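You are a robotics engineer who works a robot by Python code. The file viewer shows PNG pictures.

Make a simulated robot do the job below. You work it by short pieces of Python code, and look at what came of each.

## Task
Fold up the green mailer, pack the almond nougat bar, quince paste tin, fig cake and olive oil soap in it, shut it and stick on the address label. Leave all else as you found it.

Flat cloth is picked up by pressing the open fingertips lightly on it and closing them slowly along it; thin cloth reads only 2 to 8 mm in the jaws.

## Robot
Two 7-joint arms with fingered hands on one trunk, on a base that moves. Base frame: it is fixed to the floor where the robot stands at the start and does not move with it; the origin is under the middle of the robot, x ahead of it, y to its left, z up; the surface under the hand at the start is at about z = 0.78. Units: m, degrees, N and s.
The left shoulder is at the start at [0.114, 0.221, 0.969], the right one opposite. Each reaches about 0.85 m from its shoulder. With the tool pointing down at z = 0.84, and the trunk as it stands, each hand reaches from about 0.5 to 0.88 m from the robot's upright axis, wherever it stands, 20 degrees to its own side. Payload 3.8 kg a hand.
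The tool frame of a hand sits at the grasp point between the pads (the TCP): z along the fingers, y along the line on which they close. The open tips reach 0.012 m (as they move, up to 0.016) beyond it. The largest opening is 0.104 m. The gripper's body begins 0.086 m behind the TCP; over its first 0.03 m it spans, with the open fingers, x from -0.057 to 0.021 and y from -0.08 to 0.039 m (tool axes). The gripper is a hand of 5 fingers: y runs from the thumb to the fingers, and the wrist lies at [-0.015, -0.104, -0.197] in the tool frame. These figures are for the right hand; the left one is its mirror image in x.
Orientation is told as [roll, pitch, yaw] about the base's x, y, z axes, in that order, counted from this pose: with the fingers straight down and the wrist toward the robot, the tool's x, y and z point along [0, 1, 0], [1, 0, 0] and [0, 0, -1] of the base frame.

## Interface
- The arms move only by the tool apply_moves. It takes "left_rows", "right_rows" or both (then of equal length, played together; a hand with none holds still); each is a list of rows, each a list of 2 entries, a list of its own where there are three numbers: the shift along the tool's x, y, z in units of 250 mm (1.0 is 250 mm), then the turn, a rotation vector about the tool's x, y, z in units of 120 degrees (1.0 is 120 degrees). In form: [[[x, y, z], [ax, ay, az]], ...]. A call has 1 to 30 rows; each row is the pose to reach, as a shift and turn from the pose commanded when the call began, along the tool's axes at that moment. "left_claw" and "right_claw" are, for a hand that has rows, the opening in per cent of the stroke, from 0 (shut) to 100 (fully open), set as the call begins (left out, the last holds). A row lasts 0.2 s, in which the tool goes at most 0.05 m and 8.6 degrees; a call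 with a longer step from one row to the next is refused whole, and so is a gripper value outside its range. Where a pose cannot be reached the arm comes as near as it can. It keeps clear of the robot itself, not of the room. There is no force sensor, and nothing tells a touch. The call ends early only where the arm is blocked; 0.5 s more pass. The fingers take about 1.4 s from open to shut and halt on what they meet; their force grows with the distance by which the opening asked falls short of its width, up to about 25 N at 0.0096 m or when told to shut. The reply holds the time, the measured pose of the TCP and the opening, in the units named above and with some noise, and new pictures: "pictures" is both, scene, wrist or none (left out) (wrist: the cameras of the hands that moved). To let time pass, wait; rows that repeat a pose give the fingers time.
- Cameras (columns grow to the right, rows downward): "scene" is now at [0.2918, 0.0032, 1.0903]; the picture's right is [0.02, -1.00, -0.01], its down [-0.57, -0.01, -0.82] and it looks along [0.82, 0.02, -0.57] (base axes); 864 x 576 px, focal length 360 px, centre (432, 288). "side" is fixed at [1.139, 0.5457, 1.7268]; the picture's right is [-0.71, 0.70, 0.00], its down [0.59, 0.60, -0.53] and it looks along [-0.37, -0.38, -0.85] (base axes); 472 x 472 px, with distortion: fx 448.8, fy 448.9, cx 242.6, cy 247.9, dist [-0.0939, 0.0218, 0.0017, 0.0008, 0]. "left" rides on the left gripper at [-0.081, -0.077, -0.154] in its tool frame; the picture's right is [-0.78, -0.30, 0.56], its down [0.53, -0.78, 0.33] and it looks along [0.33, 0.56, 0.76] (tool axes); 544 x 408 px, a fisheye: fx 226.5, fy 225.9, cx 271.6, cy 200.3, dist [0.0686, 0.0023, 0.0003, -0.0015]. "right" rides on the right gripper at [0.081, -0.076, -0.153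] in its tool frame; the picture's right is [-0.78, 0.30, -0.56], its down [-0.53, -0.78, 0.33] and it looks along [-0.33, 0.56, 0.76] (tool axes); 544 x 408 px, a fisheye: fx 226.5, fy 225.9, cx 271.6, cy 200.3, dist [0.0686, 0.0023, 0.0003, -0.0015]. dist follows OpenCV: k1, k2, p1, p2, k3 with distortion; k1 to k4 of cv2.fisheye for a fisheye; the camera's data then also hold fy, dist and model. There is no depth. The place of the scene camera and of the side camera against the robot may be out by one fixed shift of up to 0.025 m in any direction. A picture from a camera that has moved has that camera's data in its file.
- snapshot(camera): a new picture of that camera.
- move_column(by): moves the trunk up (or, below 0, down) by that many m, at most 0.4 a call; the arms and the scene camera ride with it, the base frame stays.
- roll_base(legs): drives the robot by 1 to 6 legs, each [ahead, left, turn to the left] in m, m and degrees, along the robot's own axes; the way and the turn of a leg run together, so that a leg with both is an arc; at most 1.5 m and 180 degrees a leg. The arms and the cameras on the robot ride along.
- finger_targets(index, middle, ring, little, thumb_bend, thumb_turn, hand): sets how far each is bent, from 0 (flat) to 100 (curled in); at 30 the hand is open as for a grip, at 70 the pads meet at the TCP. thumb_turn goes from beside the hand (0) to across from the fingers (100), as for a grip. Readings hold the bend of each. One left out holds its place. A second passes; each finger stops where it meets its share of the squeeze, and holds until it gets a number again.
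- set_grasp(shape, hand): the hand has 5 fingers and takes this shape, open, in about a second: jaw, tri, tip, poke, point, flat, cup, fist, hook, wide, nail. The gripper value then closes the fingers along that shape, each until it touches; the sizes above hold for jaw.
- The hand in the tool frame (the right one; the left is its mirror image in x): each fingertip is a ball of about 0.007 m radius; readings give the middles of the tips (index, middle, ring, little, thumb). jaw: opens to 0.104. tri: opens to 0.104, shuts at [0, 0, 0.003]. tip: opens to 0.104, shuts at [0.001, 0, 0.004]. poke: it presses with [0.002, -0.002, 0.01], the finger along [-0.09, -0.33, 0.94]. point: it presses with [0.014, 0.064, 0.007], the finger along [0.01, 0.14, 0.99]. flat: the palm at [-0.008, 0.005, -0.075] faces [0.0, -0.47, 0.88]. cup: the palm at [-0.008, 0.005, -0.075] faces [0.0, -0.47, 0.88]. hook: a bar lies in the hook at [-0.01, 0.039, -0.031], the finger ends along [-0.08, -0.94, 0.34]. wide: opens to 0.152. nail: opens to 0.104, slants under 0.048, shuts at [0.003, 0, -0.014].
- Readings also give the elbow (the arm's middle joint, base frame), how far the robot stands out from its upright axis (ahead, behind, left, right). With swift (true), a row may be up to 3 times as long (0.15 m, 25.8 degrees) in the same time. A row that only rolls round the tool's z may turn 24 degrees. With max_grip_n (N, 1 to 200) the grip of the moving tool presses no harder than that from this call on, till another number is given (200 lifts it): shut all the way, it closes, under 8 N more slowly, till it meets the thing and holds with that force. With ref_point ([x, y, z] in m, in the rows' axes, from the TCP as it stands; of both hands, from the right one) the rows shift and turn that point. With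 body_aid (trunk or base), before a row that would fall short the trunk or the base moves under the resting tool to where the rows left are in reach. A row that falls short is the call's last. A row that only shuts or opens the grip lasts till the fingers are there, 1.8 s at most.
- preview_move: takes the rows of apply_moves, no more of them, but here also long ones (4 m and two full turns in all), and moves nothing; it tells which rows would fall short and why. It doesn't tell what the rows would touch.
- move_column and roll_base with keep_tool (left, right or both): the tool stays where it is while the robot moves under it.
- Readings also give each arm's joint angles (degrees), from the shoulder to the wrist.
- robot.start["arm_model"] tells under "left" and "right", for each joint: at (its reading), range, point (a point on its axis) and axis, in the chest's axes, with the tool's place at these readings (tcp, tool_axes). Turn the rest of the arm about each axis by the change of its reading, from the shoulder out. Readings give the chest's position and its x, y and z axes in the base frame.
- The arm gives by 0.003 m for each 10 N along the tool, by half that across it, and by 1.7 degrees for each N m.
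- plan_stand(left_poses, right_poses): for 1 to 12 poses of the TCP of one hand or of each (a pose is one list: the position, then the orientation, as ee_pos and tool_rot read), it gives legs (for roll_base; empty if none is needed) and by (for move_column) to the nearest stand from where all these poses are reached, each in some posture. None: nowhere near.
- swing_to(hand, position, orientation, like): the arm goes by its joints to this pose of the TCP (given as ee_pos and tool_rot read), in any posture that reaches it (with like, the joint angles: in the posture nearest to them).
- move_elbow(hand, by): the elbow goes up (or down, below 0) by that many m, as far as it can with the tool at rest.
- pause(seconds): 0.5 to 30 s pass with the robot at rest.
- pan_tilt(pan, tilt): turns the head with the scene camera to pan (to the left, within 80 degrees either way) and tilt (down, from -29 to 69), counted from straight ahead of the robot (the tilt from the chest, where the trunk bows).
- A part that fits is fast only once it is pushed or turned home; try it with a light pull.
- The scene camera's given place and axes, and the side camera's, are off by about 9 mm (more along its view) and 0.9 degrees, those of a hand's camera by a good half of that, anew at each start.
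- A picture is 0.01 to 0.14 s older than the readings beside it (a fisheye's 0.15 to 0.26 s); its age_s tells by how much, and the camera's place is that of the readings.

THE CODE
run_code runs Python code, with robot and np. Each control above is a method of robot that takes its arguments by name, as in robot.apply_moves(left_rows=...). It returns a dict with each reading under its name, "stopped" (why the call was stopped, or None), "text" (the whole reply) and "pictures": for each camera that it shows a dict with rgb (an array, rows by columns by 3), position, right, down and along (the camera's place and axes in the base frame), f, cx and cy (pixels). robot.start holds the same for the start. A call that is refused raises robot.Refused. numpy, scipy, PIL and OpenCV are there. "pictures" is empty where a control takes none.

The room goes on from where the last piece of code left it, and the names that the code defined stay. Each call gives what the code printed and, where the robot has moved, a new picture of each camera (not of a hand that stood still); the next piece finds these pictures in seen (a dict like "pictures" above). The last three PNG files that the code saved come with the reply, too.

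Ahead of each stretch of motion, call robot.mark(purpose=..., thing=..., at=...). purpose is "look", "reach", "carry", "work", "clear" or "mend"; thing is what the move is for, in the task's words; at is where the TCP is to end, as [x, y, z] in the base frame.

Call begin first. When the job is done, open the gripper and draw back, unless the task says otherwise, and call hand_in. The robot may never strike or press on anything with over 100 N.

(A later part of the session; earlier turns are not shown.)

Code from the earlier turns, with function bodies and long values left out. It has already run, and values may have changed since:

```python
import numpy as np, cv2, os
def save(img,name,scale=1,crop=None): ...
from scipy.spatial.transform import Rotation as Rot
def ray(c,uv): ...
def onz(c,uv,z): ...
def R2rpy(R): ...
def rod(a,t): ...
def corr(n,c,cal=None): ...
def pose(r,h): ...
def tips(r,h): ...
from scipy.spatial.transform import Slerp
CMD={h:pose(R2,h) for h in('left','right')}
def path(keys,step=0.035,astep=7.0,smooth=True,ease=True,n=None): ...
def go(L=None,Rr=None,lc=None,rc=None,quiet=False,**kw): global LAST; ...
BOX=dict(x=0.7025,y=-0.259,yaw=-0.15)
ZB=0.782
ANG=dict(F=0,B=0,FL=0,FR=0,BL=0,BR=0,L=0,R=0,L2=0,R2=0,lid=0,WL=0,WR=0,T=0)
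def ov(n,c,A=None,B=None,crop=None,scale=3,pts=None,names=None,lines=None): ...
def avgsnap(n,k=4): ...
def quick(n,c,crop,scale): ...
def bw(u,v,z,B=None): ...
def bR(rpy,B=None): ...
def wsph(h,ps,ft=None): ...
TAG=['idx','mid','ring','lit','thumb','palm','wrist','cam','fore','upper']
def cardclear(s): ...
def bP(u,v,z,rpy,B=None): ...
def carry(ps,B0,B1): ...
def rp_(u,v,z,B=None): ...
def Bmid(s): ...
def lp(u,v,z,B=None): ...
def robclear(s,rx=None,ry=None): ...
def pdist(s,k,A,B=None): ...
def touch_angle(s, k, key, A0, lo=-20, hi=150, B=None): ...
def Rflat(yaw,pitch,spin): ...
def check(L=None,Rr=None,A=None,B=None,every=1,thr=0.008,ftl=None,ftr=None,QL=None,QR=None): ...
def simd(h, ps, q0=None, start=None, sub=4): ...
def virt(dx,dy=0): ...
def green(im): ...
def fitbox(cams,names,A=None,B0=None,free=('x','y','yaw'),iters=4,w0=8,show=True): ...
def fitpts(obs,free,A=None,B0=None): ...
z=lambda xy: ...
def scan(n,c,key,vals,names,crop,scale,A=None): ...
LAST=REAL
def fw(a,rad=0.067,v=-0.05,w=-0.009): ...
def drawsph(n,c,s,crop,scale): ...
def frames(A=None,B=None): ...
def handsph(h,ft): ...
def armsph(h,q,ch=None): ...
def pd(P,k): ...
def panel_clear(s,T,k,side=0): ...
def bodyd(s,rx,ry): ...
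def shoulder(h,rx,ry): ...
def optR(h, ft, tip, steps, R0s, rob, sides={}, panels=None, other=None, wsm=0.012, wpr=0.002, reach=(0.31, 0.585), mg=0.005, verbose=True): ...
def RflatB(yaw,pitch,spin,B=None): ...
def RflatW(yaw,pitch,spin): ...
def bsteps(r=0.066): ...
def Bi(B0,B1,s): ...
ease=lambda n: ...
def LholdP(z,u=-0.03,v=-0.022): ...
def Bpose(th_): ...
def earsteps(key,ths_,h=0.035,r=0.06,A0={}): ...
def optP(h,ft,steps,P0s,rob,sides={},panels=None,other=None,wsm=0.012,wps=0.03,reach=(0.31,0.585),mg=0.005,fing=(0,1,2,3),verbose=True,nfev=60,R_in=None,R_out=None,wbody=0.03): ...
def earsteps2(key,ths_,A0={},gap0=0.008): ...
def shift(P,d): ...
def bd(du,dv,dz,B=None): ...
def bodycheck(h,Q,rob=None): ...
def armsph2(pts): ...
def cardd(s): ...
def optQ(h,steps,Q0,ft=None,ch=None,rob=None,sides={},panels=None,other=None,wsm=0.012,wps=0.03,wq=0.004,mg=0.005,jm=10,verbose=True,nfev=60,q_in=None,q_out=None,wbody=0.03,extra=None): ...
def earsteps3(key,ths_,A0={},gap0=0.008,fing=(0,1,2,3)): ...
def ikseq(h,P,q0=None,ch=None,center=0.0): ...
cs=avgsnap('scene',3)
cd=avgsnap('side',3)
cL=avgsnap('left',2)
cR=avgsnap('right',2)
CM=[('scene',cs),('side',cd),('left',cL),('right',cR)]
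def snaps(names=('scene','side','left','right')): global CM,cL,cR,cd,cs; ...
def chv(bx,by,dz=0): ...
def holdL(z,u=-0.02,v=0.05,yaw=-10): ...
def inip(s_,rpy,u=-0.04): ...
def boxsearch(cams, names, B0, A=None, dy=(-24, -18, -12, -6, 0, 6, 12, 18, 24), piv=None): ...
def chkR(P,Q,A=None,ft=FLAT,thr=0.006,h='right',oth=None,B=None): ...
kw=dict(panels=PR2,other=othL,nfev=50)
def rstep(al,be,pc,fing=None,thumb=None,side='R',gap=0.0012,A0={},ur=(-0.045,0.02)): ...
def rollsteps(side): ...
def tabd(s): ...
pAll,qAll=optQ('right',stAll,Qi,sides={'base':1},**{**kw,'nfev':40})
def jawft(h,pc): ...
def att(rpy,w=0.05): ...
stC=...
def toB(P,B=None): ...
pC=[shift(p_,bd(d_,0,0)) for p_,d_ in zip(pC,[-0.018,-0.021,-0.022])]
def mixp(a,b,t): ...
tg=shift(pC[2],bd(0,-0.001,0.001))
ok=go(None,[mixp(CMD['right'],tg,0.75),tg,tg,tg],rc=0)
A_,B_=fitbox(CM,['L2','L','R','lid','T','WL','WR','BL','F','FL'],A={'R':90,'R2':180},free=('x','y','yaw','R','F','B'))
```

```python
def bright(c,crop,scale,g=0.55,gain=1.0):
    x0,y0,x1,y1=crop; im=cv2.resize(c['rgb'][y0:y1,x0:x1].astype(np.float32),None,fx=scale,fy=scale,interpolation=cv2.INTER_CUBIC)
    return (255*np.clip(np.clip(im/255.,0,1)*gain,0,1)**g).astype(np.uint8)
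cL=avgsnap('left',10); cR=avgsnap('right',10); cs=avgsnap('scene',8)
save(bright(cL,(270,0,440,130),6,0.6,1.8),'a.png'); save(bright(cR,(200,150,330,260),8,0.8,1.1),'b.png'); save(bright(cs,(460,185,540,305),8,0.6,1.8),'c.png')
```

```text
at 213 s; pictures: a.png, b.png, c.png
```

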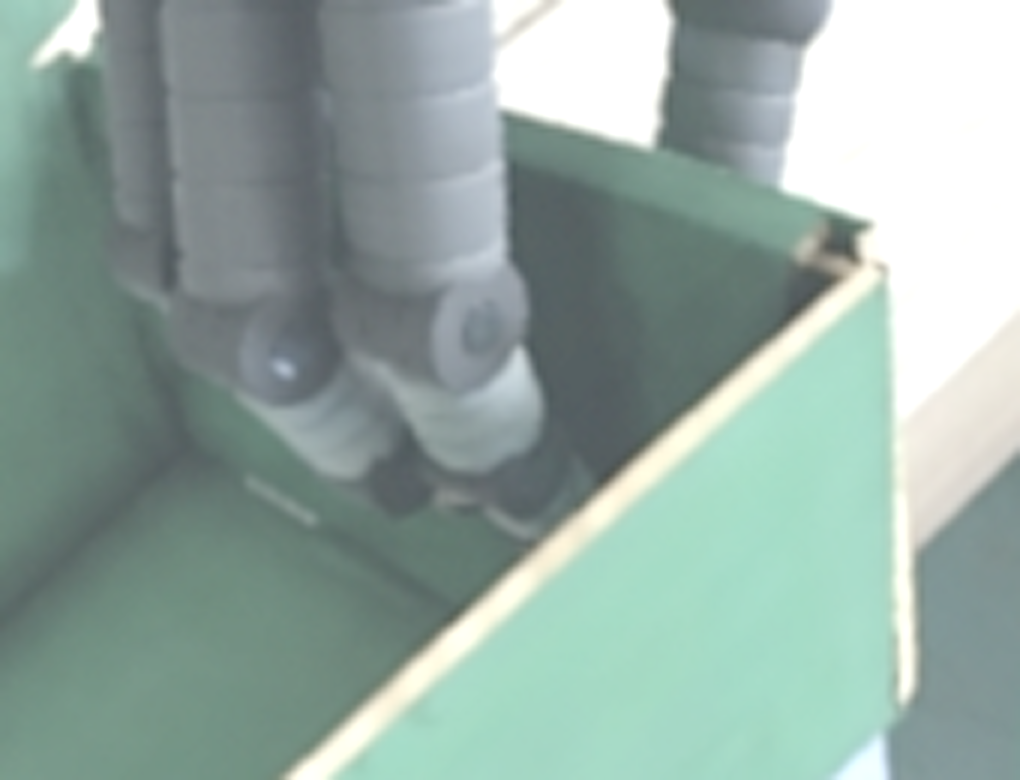

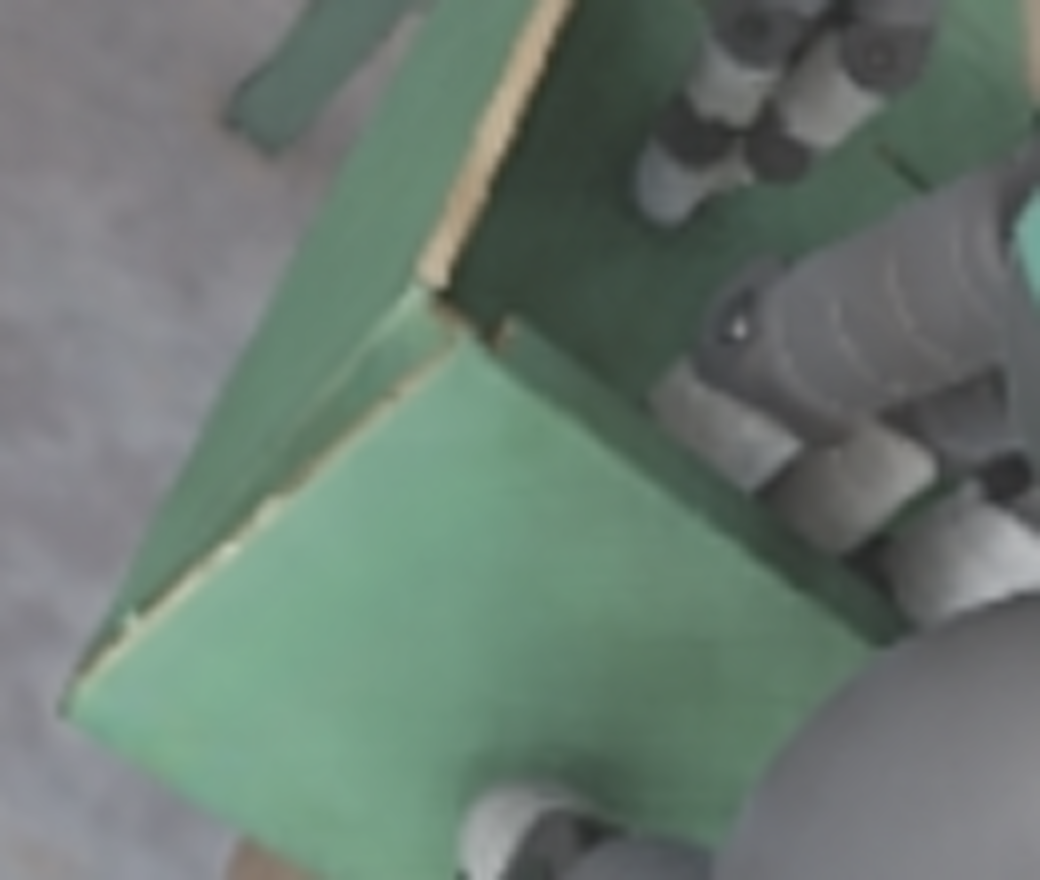

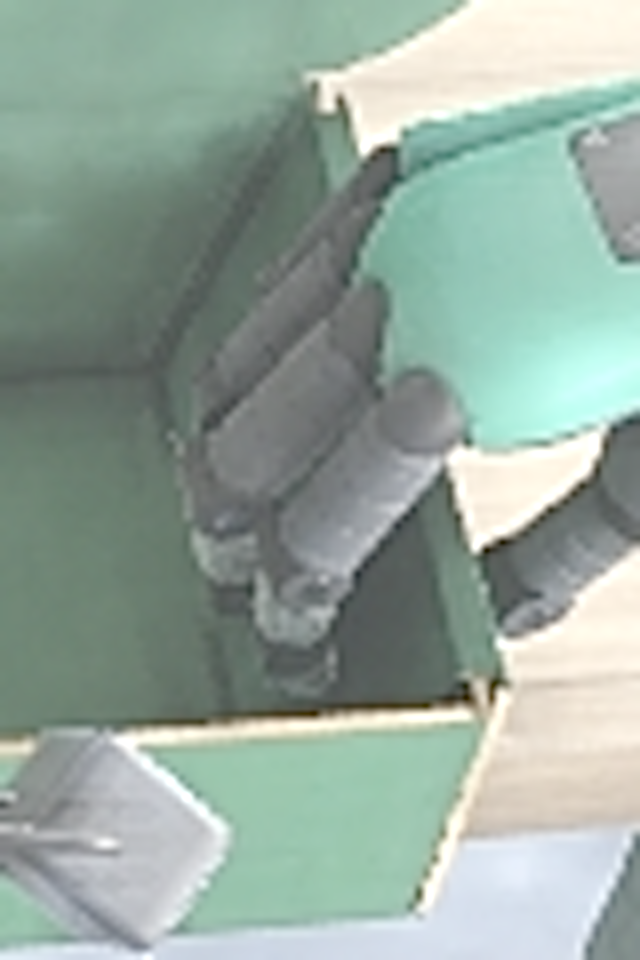

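```python
BOX.update({k:B_[k] for k in('x','y','yaw')})
kL,kR,kS_=corr('left',cL),corr('right',cR),corr('scene',cs)
fl=lambda x,y:(270+(x+.5)/6-.5,(y+.5)/6-.5); fr=lambda x,y:(200+(x+.5)/8-.5,150+(y+.5)/8-.5); fs=lambda x,y:(460+(x+.5)/8-.5,185+(y+.5)/8-.5)
for xy in((248,481),(318,522),(460,612),(190,452)): print('L floor',np.round(toB(onz(kL,fl(*xy),ZB+0.001)),4))
for xy in((170,430),(228,705),(152,368)): print('S floor',np.round(toB(onz(kS_,fs(*xy),ZB+0.001)),4))
def tri2(obs):
    A=np.zeros((3,3)); b=np.zeros(3); rs=[]
    for c,uv in obs:
        d=np.array(ray(c,uv)).reshape(-1)[-3:]; d=d/np.linalg.norm(d); M=np.eye(3)-np.outer(d,d); A+=M; b+=M@np.array(c['position']); rs.append((M,np.array(c['position'])))
    p=np.linalg.solve(A,b); return p,[round(float(np.linalg.norm(M@(p-o)))*1000,1) for M,o in rs]
for nm,l_,r__,s_ in(('outer top',(868,226),(465,332),(503,683)),('strip inner',(803,250),(512,318),(468,682)),('strip outer',(824,226),(497,355),(484,680)),('F top',(882,270),(432,285),(488,712)),('outer bottom',(905,702),(72,700),(424,912))):
    p_,e_=tri2([(kL,fl(*l_)),(kR,fr(*r__)),(kS_,fs(*s_))]); print(nm,np.round(toB(p_),4),e_)
```

```text
L floor [ 0.0559 -0.0932  0.001 ]
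L floor [ 0.0324 -0.0937  0.001 ]
L floor [-0.0089 -0.0942  0.001 ]
L floor [ 0.0766 -0.0921  0.001 ]
S floor [ 0.058  -0.0913  0.001 ]
S floor [-0.0226 -0.0914  0.001 ]
S floor [ 0.0778 -0.0901  0.001 ]
outer top [-0.0792 -0.1244  0.0843] [1.2, 1.0, 0.8]
strip inner [-0.076  -0.1184  0.0834] [0.9, 1.7, 1.7]
strip outer [-0.0755 -0.1223  0.0828] [1.4, 1.3, 2.0]
F top [-0.0837 -0.1207  0.0828] [1.1, 1.5, 1.1]
outer bottom [-0.0789 -0.1236  0.0023] [0.8, 1.9, 1.3]
at 213 s; pictures: none, as the robot has not moved
```

```python
tg2=shift(CMD['right'],bd(0,-0.002,0.0))
ok=go(None,[tg2]*5,rc=0,max_grip_n=200)
print(np.round(toB(tips(LAST,'right')),4).tolist(),LAST['right_bend'])
cL=avgsnap('left',4); save(bright(cL,(270,0,440,130),6,0.6,1.8),'a.png')
```

```text
NOTE ["right joints allow a turn about the tool's z of: [240.0, -330.0]"]
left [ 0.4357 -0.3746  0.7958] [0.3, 2.4, -4.3] err mm [ 2.6  0.6 10.1] 2.6deg w 0.1028 jaw q [ 36.  33. -66. 114.  10. -80.  65.]
right [ 0.4982 -0.5365  0.8225] [-0.2, -13.2, 98.5] err mm [ 0.9  3.7 -0.7] 0.5deg w 0.0188 jaw q [  93.   40. -126.   76.  -16.   50.   72.]
t 214.4 stopped None
[[-0.0395, -0.0991, 0.0418], [-0.0221, -0.0993, 0.0418], [-0.006, -0.0985, 0.0457], [0.0097, -0.1023, 0.0561], [-0.0336, -0.1302, 0.0359]] [61.0, 62.0, 63.0, 65.0, 64.0, 100.0]
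at 214 s; pictures: scene, side, a.png
```

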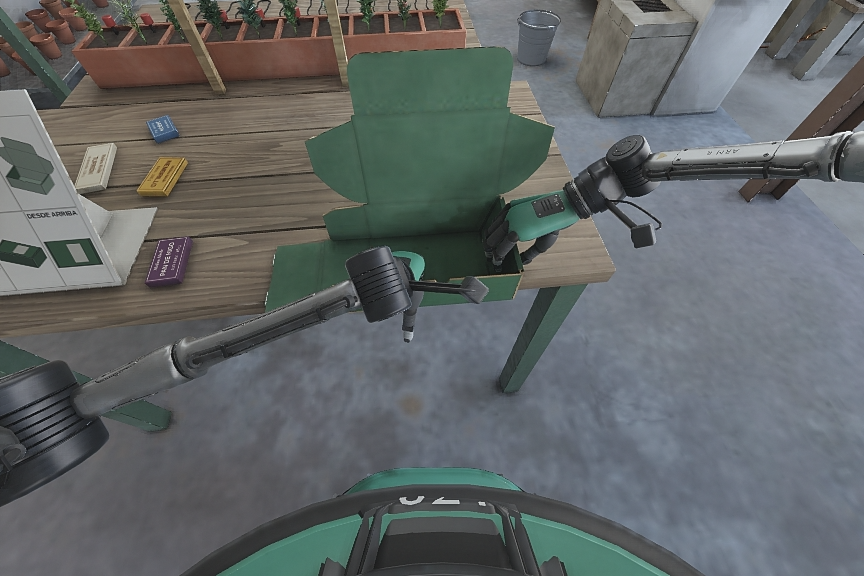

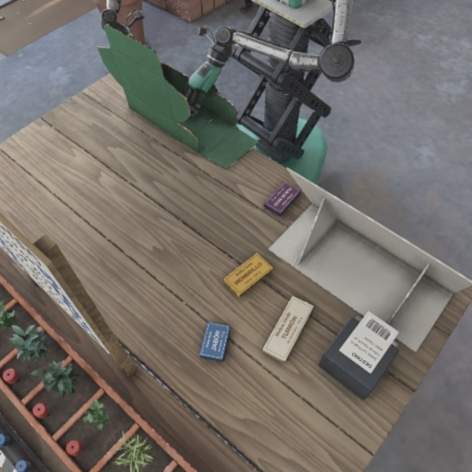

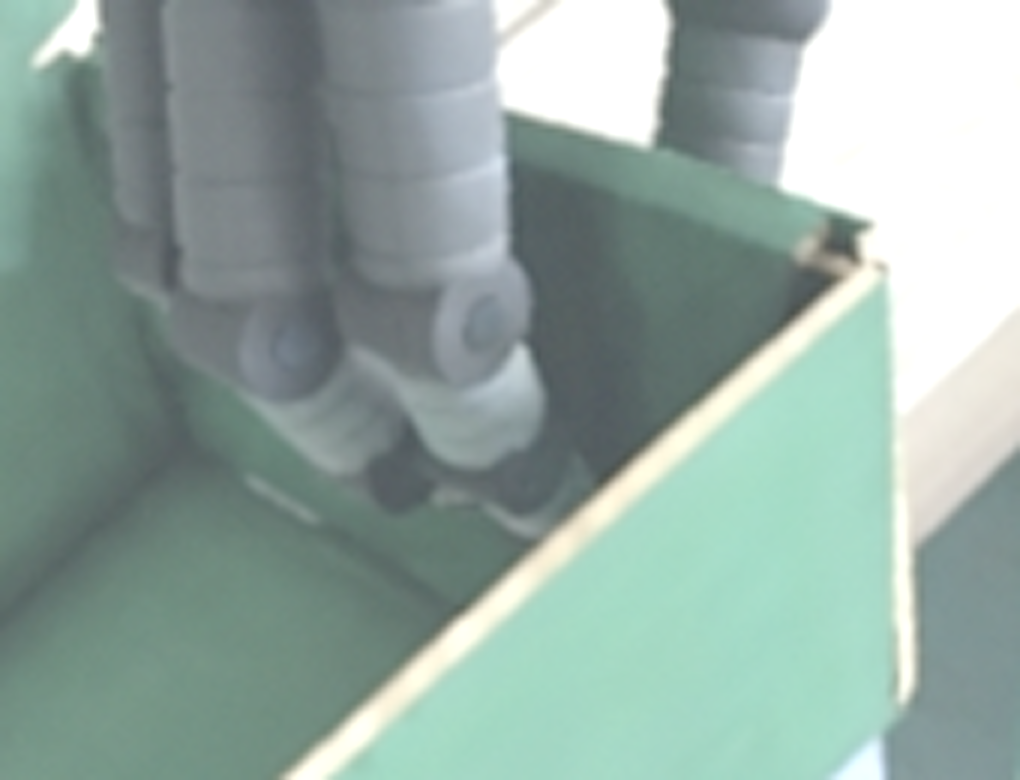

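```python
thumbW=tips(LAST,'right')[4]; axu=bd(1,0,0)
def rock(P,deg,c): 
    Rm=rod(axu,np.radians(deg)); return (c+Rm@(P[0]-c),Rm@P[1])
test=rock(CMD['right'],10,thumbW); ftR=np.array(LAST['right_fingertips']); print(R2rpy(test[1]),np.round(toB(test[0]+ftR@test[1].T),4).tolist())
Pk=[rock(CMD['right'],d_,thumbW) for d_ in (3,6.5,10,12,12)]
ok=go(None,Pk)
print(np.round(toB(tips(LAST,'right')),4).tolist(),LAST['right_bend'])
cL=avgsnap('left',4); save(bright(cL,(270,0,440,130),6,0.6,1.8),'a.png')
```

```text
[ -0.5914 -22.8683  98.3131] [[-0.0406, -0.1042, 0.047], [-0.0232, -0.1046, 0.0469], [-0.0071, -0.1045, 0.0509], [0.0086, -0.1101, 0.0604], [-0.0349, -0.1339, 0.036]]
NOTE ["right joints allow a turn about the tool's z of: [260.0, -360.0]"]
left [ 0.4356 -0.3752  0.7966] [0.1, 2.2, -4.6] err mm [ 2.5  0.  10.9] 2.8deg w 0.1028 jaw q [ 36.  33. -66. 114.  10. -80.  65.]
right [ 0.497  -0.5399  0.8221] [-0.9, -24.2, 98.6] err mm [-0.4  1.6 -2.7] 0.7deg w 0.0171 jaw q [  85.   42. -119.   69.   -9.   59.   62.]
t 215.9 stopped None
[[-0.0427, -0.1065, 0.0432], [-0.0243, -0.1048, 0.0442], [-0.0083, -0.1044, 0.0471], [0.0076, -0.1093, 0.0596], [-0.035, -0.1314, 0.0343]] [63.0, 64.0, 64.0, 64.0, 64.0, 100.0]
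at 216 s; pictures: scene, right, side, a.png
```

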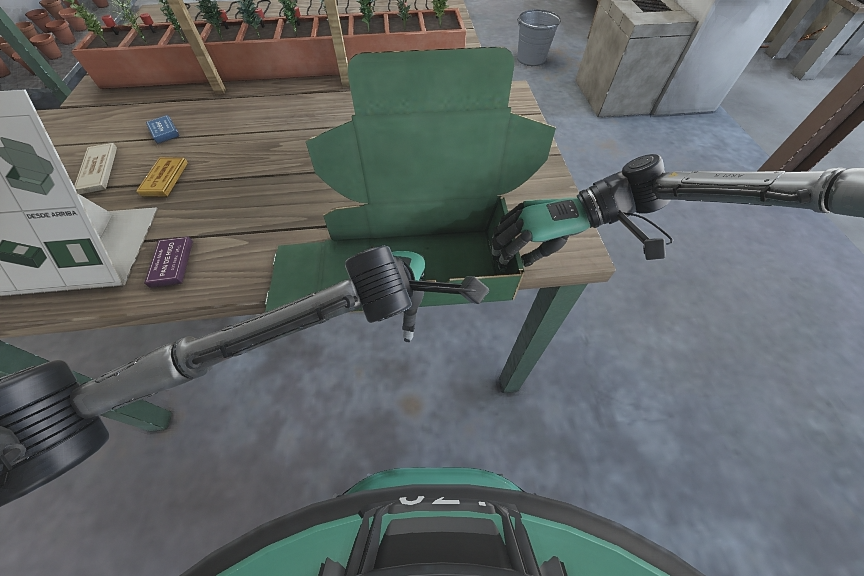

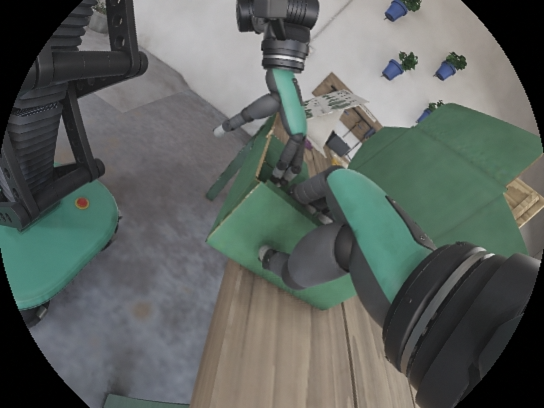

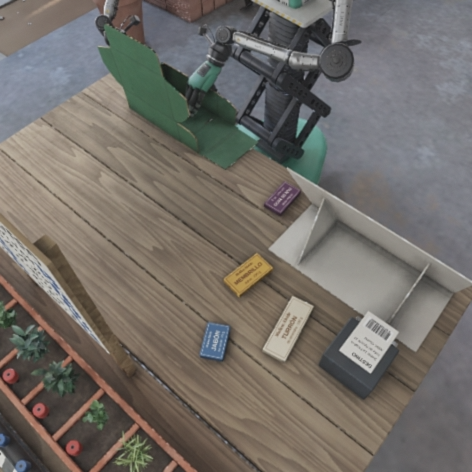

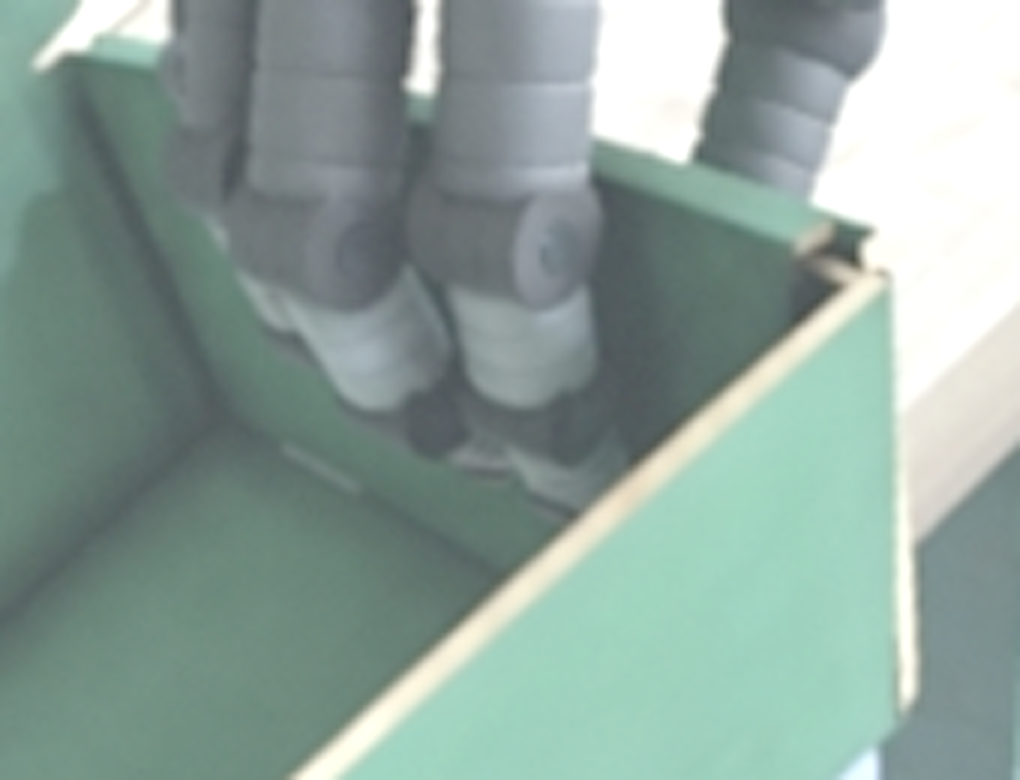

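```python
snaps()
A_,B_=fitbox(CM,['L2','L','R','lid','T','WL','WR','BL','F','FL'],A={'R':90,'R2':172},free=('x','y','yaw','R','F','B')); BOX.update({k:B_[k] for k in('x','y','yaw')})
kL=corr('left',cL)
for xy in((285,448),(360,490)): print('tab',np.round(toB(onz(kL,fl(*xy),ZB+0.001)),4))
ftR=np.array(LAST['right_fingertips']); thumbW=tips(LAST,'right')[4]
for d_ in (0,5,10,15):
    s=wsph('right',rock(pose(LAST,'right'),d_,thumbW),ftR); P=toB(s[:,:3]); D=np.hypot(P[:,1]+0.1165,P[:,2]-0.085)-s[:,3]; i=D.argmin(); print(d_,round(D[i]*1000,1),TAG[int(s[i,4])])
save(bright(cR,(180,140,340,290),6,0.8,1.1),'b.png'); save(bright(cs,(460,185,560,305),8,0.6,1.8),'c.png')
```

```text
{'x': 0.5217, 'y': -0.4173, 'yaw': 4.4397, 'R': 87.9072, 'F': 85.5925, 'B': 86.814} n 616 med 0.64
tab [ 0.0596 -0.1056  0.001 ]
tab [ 0.0345 -0.106   0.001 ]
0 -0.3 lit
5 -4.6 lit
10 -6.0 lit
15 -4.8 idx
at 216 s; pictures: b.png, c.png
```

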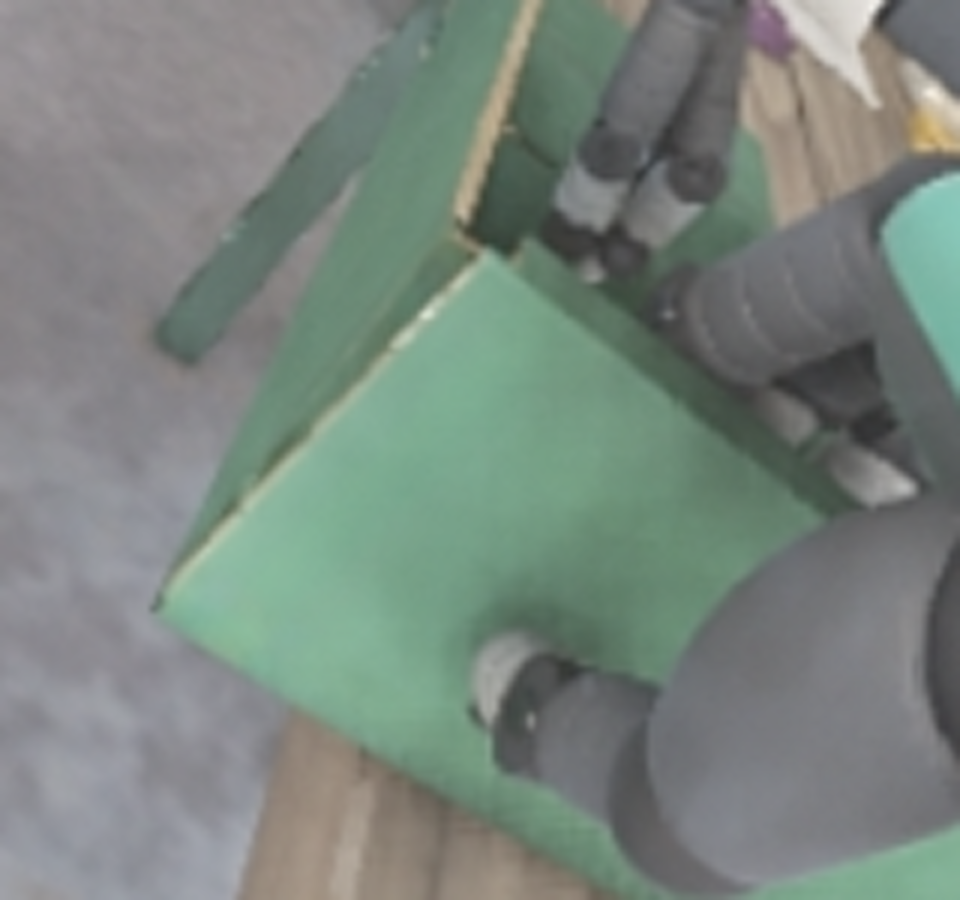

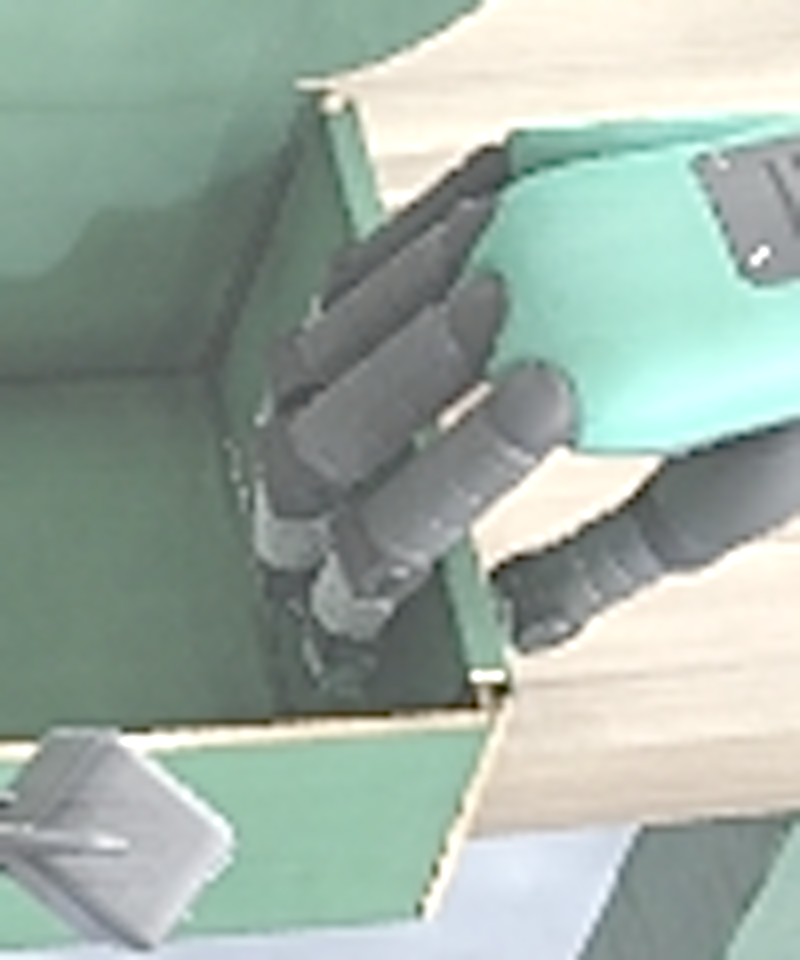

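```python
Pk=[shift(rock(CMD['right'],d_,thumbW),[0,0,z_]) for d_,z_ in ((2,0.001),(4,0.002),(5,0.0025),(5,0.0025))]
ok=go(None,Pk)
print(np.round(toB(tips(LAST,'right')),4).tolist(),LAST['right_bend'])
cL=avgsnap('left',4); save(bright(cL,(270,0,440,130),6,0.6,1.8),'a.png')
```

```text
NOTE ["right joints allow a turn about the tool's z of: [270.0, -360.0]"]
left [ 0.4352 -0.3767  0.7967] [0.1, 2.2, -4.7] err mm [ 2.1 -1.5 11. ] 2.8deg w 0.1029 jaw q [ 36.  33. -66. 114.  10. -80.  64.]
right [ 0.4952 -0.5429  0.8238] [-1.2, -28.9, 99.3] err mm [-2.3 -0.6 -4.2] 1.2deg w 0.0158 jaw q [  82.   41. -116.   65.   -6.   64.   59.]
t 217.3 stopped None
[[-0.0434, -0.1102, 0.0455], [-0.0265, -0.1086, 0.0465], [-0.0102, -0.1098, 0.0495], [0.0061, -0.1118, 0.0608], [-0.0367, -0.1326, 0.0352]] [65.0, 66.0, 65.0, 64.0, 64.0, 100.0]
at 217 s; pictures: scene, right, side, a.png
```

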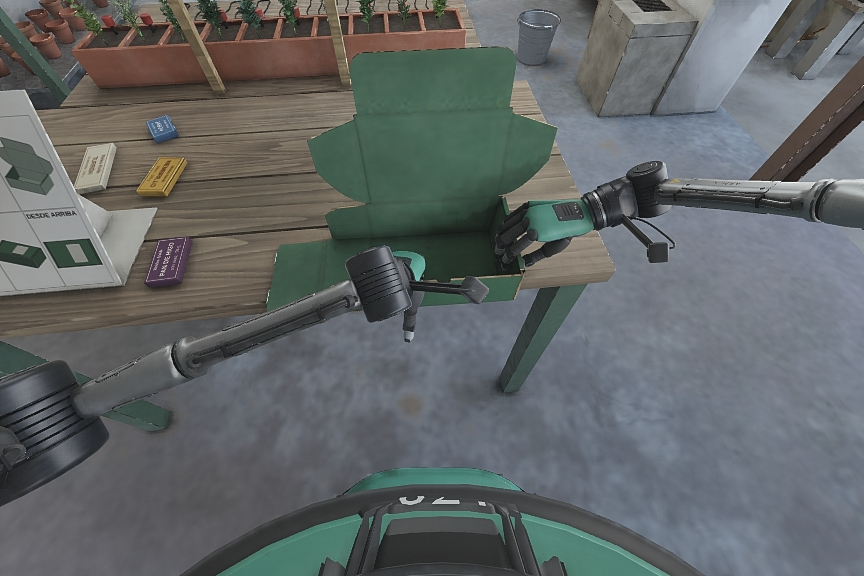

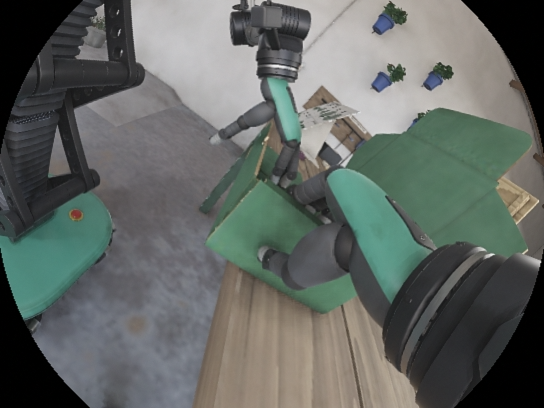

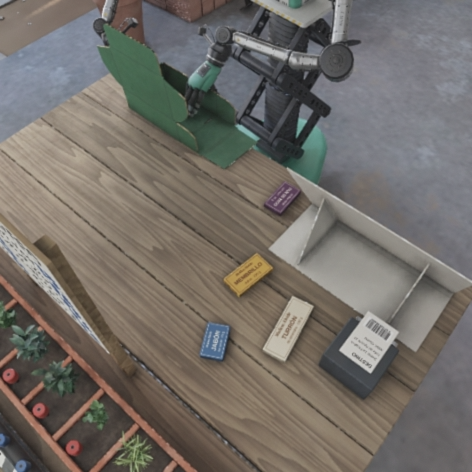

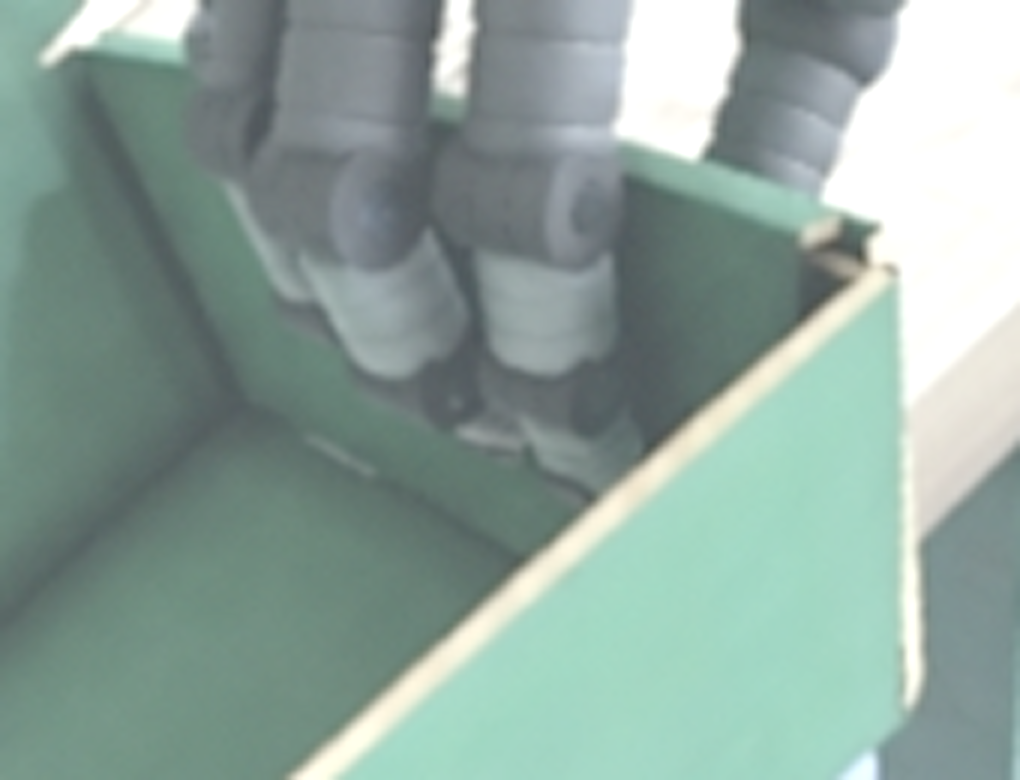

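```python
snaps(); cL=avgsnap('left',8)
A_,B_=fitbox(CM,['L2','L','R','lid','T','WL','WR','BL','F','FL'],A={'R':90,'R2':172},free=('x','y','yaw','R','F','B')); BOX.update({k:B_[k] for k in('x','y','yaw')})
kL=corr('left',cL)
for xy in((305,437),(375,474),(245,405),(520,555)): print('tab',np.round(toB(onz(kL,fl(*xy),ZB+0.001)),4))
print(np.round(toB(tips(LAST,'right')),4).tolist())
# slot outline from the old picture of the flat blank
save(bright(cL,(295,50,365,105),14,0.7,2.5),'a.png'); save(bright(cs,(460,185,560,305),8,0.6,1.8),'c.png')
save(bright(cd,(160,90,260,170),9,0.6,1.8),'b.png')
```

```text
{'x': 0.5205, 'y': -0.4193, 'yaw': 4.0545, 'R': 88.5697, 'F': 85.1095, 'B': 86.5368} n 627 med 0.62
tab [ 0.0563 -0.1078  0.001 ]
tab [ 0.0337 -0.1084  0.001 ]
tab [ 0.0781 -0.1075  0.001 ]
tab [-0.0068 -0.1096  0.001 ]
[[-0.0414, -0.1086, 0.0455], [-0.0245, -0.1069, 0.0465], [-0.0081, -0.108, 0.0495], [0.0082, -0.1098, 0.0608], [-0.0345, -0.131, 0.0352]]
at 217 s; pictures: a.png, c.png, b.png
```

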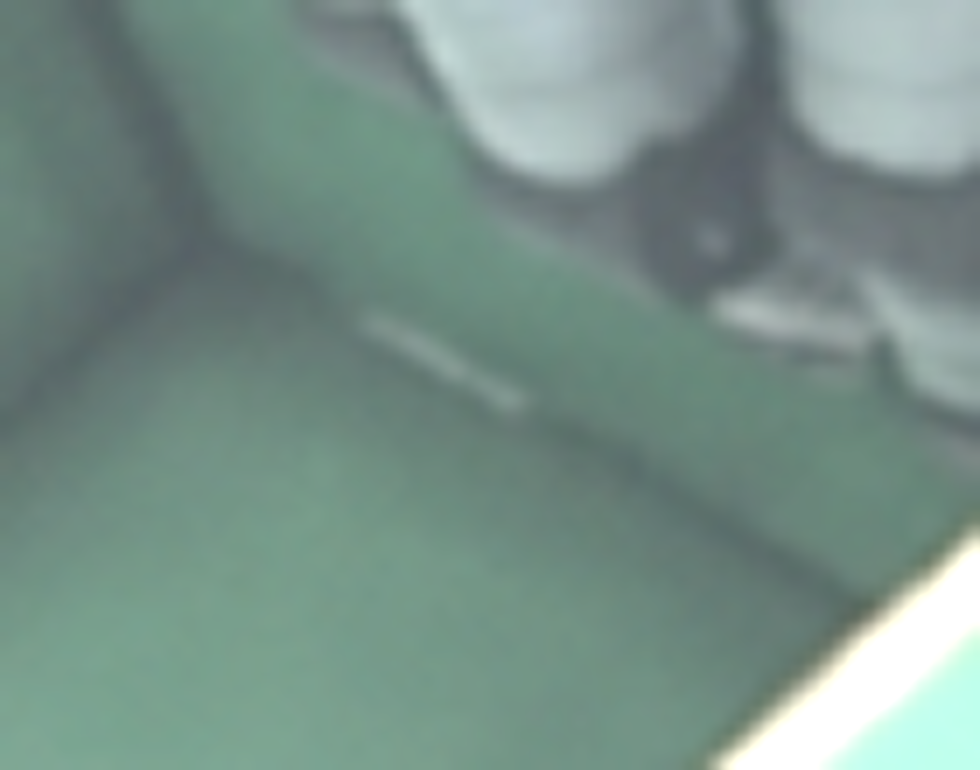

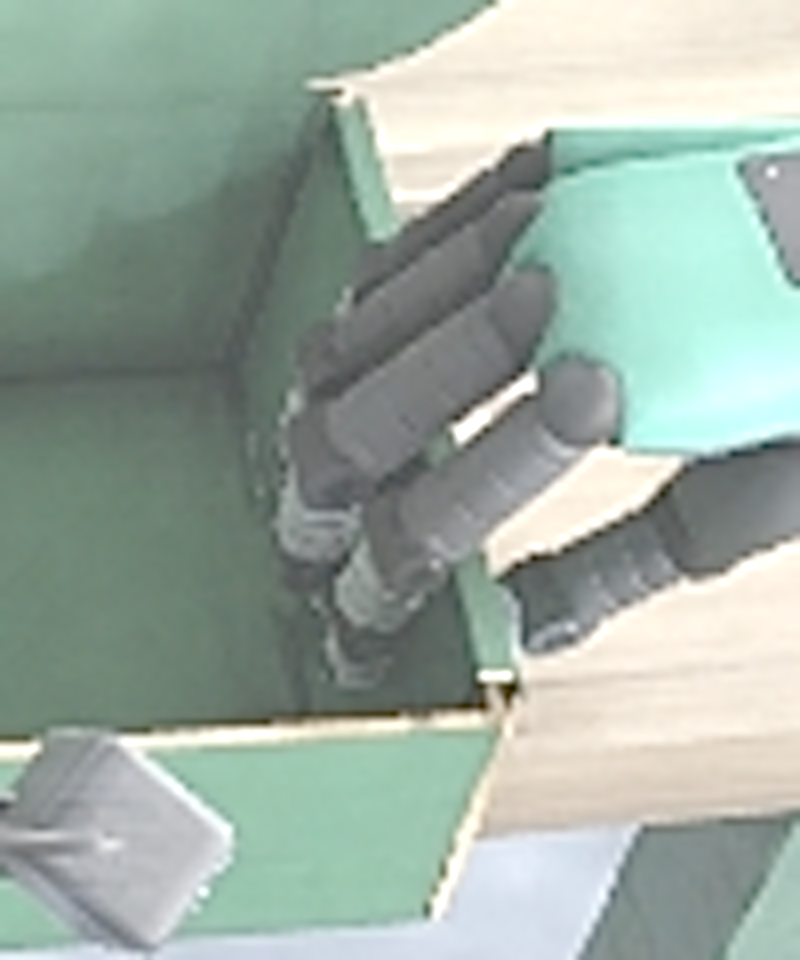

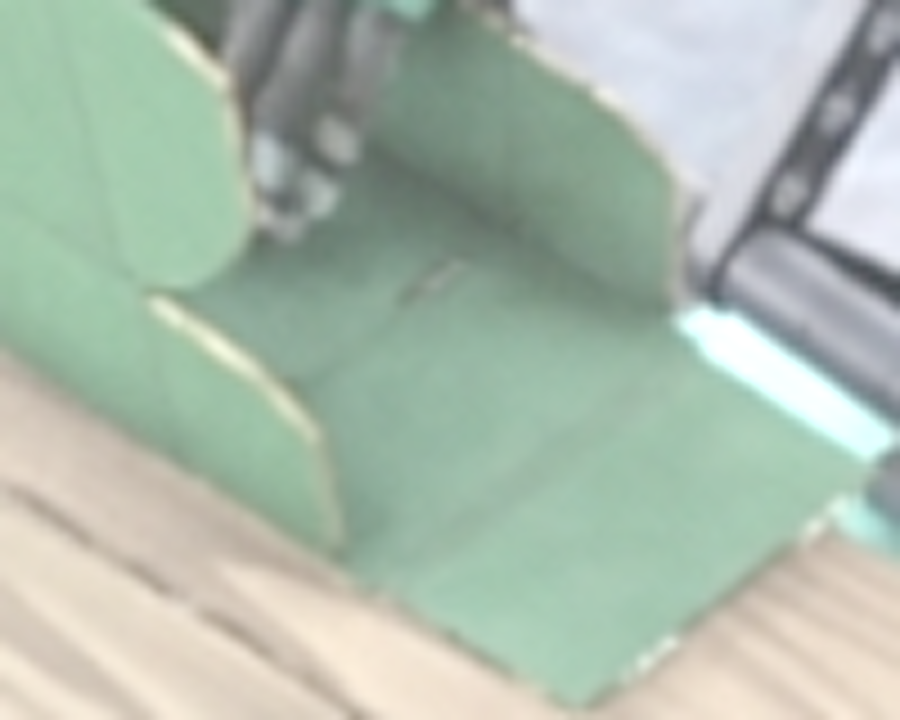

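```python
ANG.update(F=85.2,B=86.5,R=89,R2=175)
lowP=(bw(-0.032,-0.1192,0.0215),bR([0,-7,91])); f22=jawft('right',22)
print(np.round(toB(lowP[0]+f22@lowP[1].T),4).tolist())
s=wsph('right',lowP,f22); P=toB(s[:,:3]); D=np.hypot(np.maximum(np.abs(P[:,1]+0.121)-0.006,0),np.maximum(P[:,2]-0.086,0))-s[:,3]; 
for t_ in range(7): m=s[:,4]==t_; print(TAG[t_],round(D[m].min()*1000,1),end='; ')
cur=pose(LAST,'right'); midP=(bw(-0.032,-0.1185,0.036),bR([0,-15,92]))
Pk=[cur]+path([cur,midP,lowP],step=0.007,astep=5); print(len(Pk))
robot.mark(purpose='work',thing='green mailer (right side wall)',at=[float(x) for x in lowP[0]])
ok=go(None,Pk,rc=22); print(np.round(toB(tips(LAST,'right')),4).tolist(),LAST['right_bend'])
cL=avgsnap('left',4); save(bright(cL,(270,0,440,130),6,0.6,1.8),'a.png'); cR=avgsnap('right',3); save(bright(cR,(180,140,360,310),5,0.8,1.1),'b.png')
```

```text
[[-0.0383, -0.1007, 0.0201], [-0.0214, -0.1002, 0.0198], [-0.0051, -0.0996, 0.0239], [0.0099, -0.1, 0.0373], [-0.0318, -0.1381, 0.0166]]
idx 7.3; mid 7.8; ring 8.4; lit 2.1; thumb 3.1; palm 8.0; wrist 64.8; 7
NOTE ["right joints allow a turn about the tool's z of: [50.0, -310.0]"]
left [ 0.4358 -0.3763  0.7968] [0.1, 2.4, -5.1] err mm [ 2.7 -1.1 11.1] 2.6deg w 0.1029 jaw q [ 36.  33. -66. 114.  11. -80.  64.]
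right [ 0.4974 -0.54    0.804 ] [-0.2, -7.0, 94.9] err mm [0.4 0.5 0.5] 0.3deg w 0.0225 jaw q [  94.   40. -128.   79.  -23.   43.   80.]
t 219.1 stopped None
[[-0.0378, -0.1008, 0.0198], [-0.0211, -0.1009, 0.0209], [-0.0042, -0.0988, 0.0244], [0.011, -0.0986, 0.0366], [-0.0312, -0.1375, 0.0168]] [61.0, 62.0, 62.0, 61.0, 61.0, 100.0]
at 219 s; pictures: scene, right, side, a.png, b.png
```

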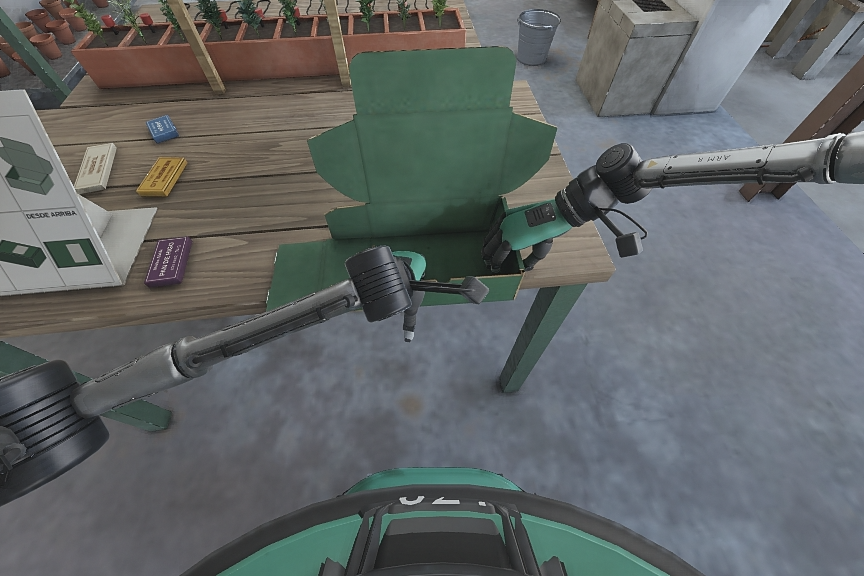

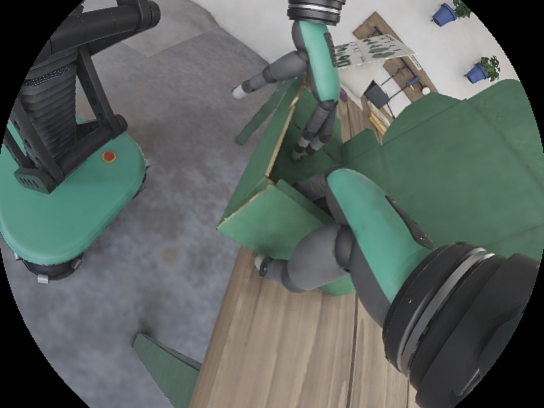

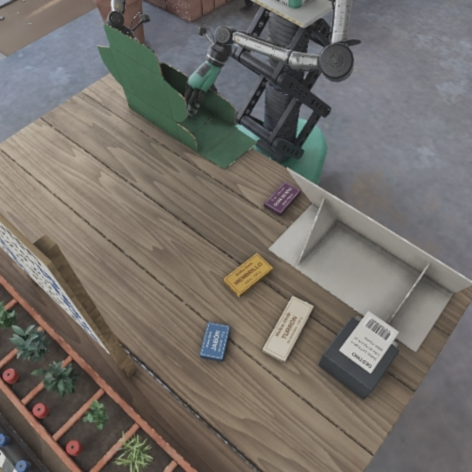

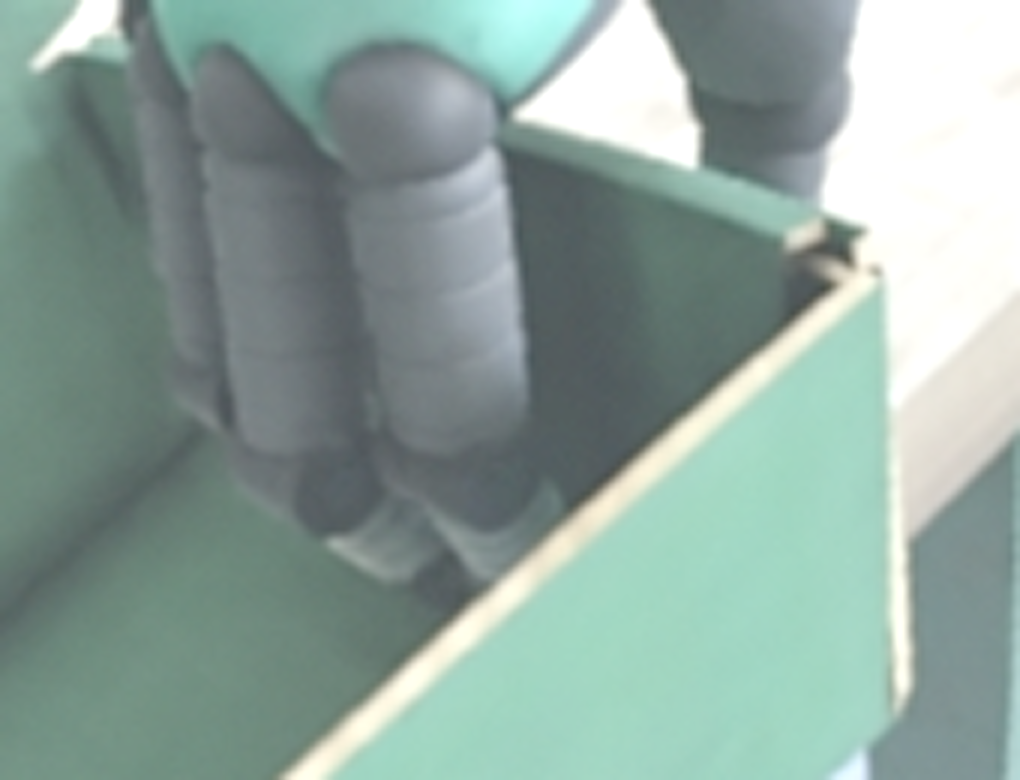

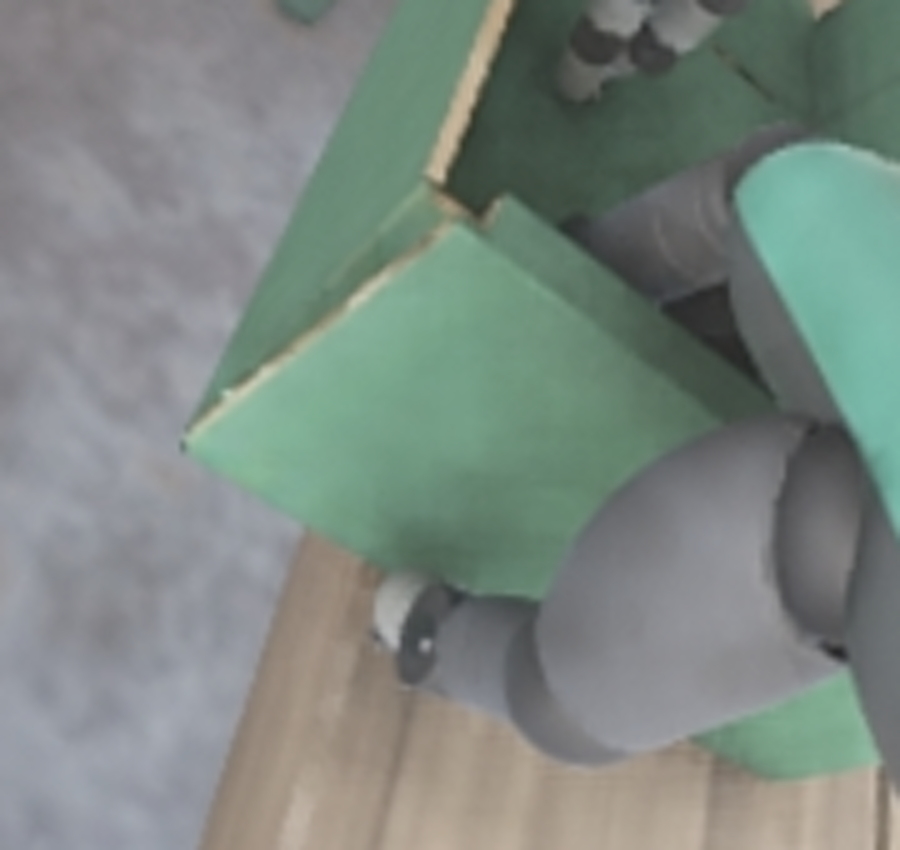

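```python
tg=shift(CMD['right'],bd(0,-0.001,0))
ok=go(None,[tg]*3,rc=0); print(np.round(toB(tips(LAST,'right')),4).tolist(),LAST['right_bend'])
cL=avgsnap('left',4); save(bright(cL,(270,0,440,130),6,0.6,1.8),'a.png'); cs=avgsnap('scene',6); save(bright(cs,(460,185,560,305),8,0.6,1.8),'c.png')
```

```text
NOTE ["right joints allow a turn about the tool's z of: [210.0, -310.0]"]
left [ 0.4361 -0.3768  0.7967] [0.2, 2.2, -4.8] err mm [ 3.  -1.6 11. ] 2.8deg w 0.1028 jaw q [ 36.  33. -66. 114.  11. -80.  64.]
right [ 0.4962 -0.5409  0.8046] [0.1, -7.0, 95.3] err mm [-0.8  0.6  1.1] 0.3deg w 0.0092 jaw q [  94.   39. -128.   79.  -23.   44.   80.]
t 220.9 stopped None
[[-0.0388, -0.1094, 0.0209], [-0.0222, -0.1087, 0.0211], [-0.0059, -0.1079, 0.0246], [0.0095, -0.1088, 0.036], [-0.0342, -0.1273, 0.0202]] [69.0, 69.0, 68.0, 69.0, 67.0, 100.0]
at 221 s; pictures: scene, right, side, a.png, c.png
```

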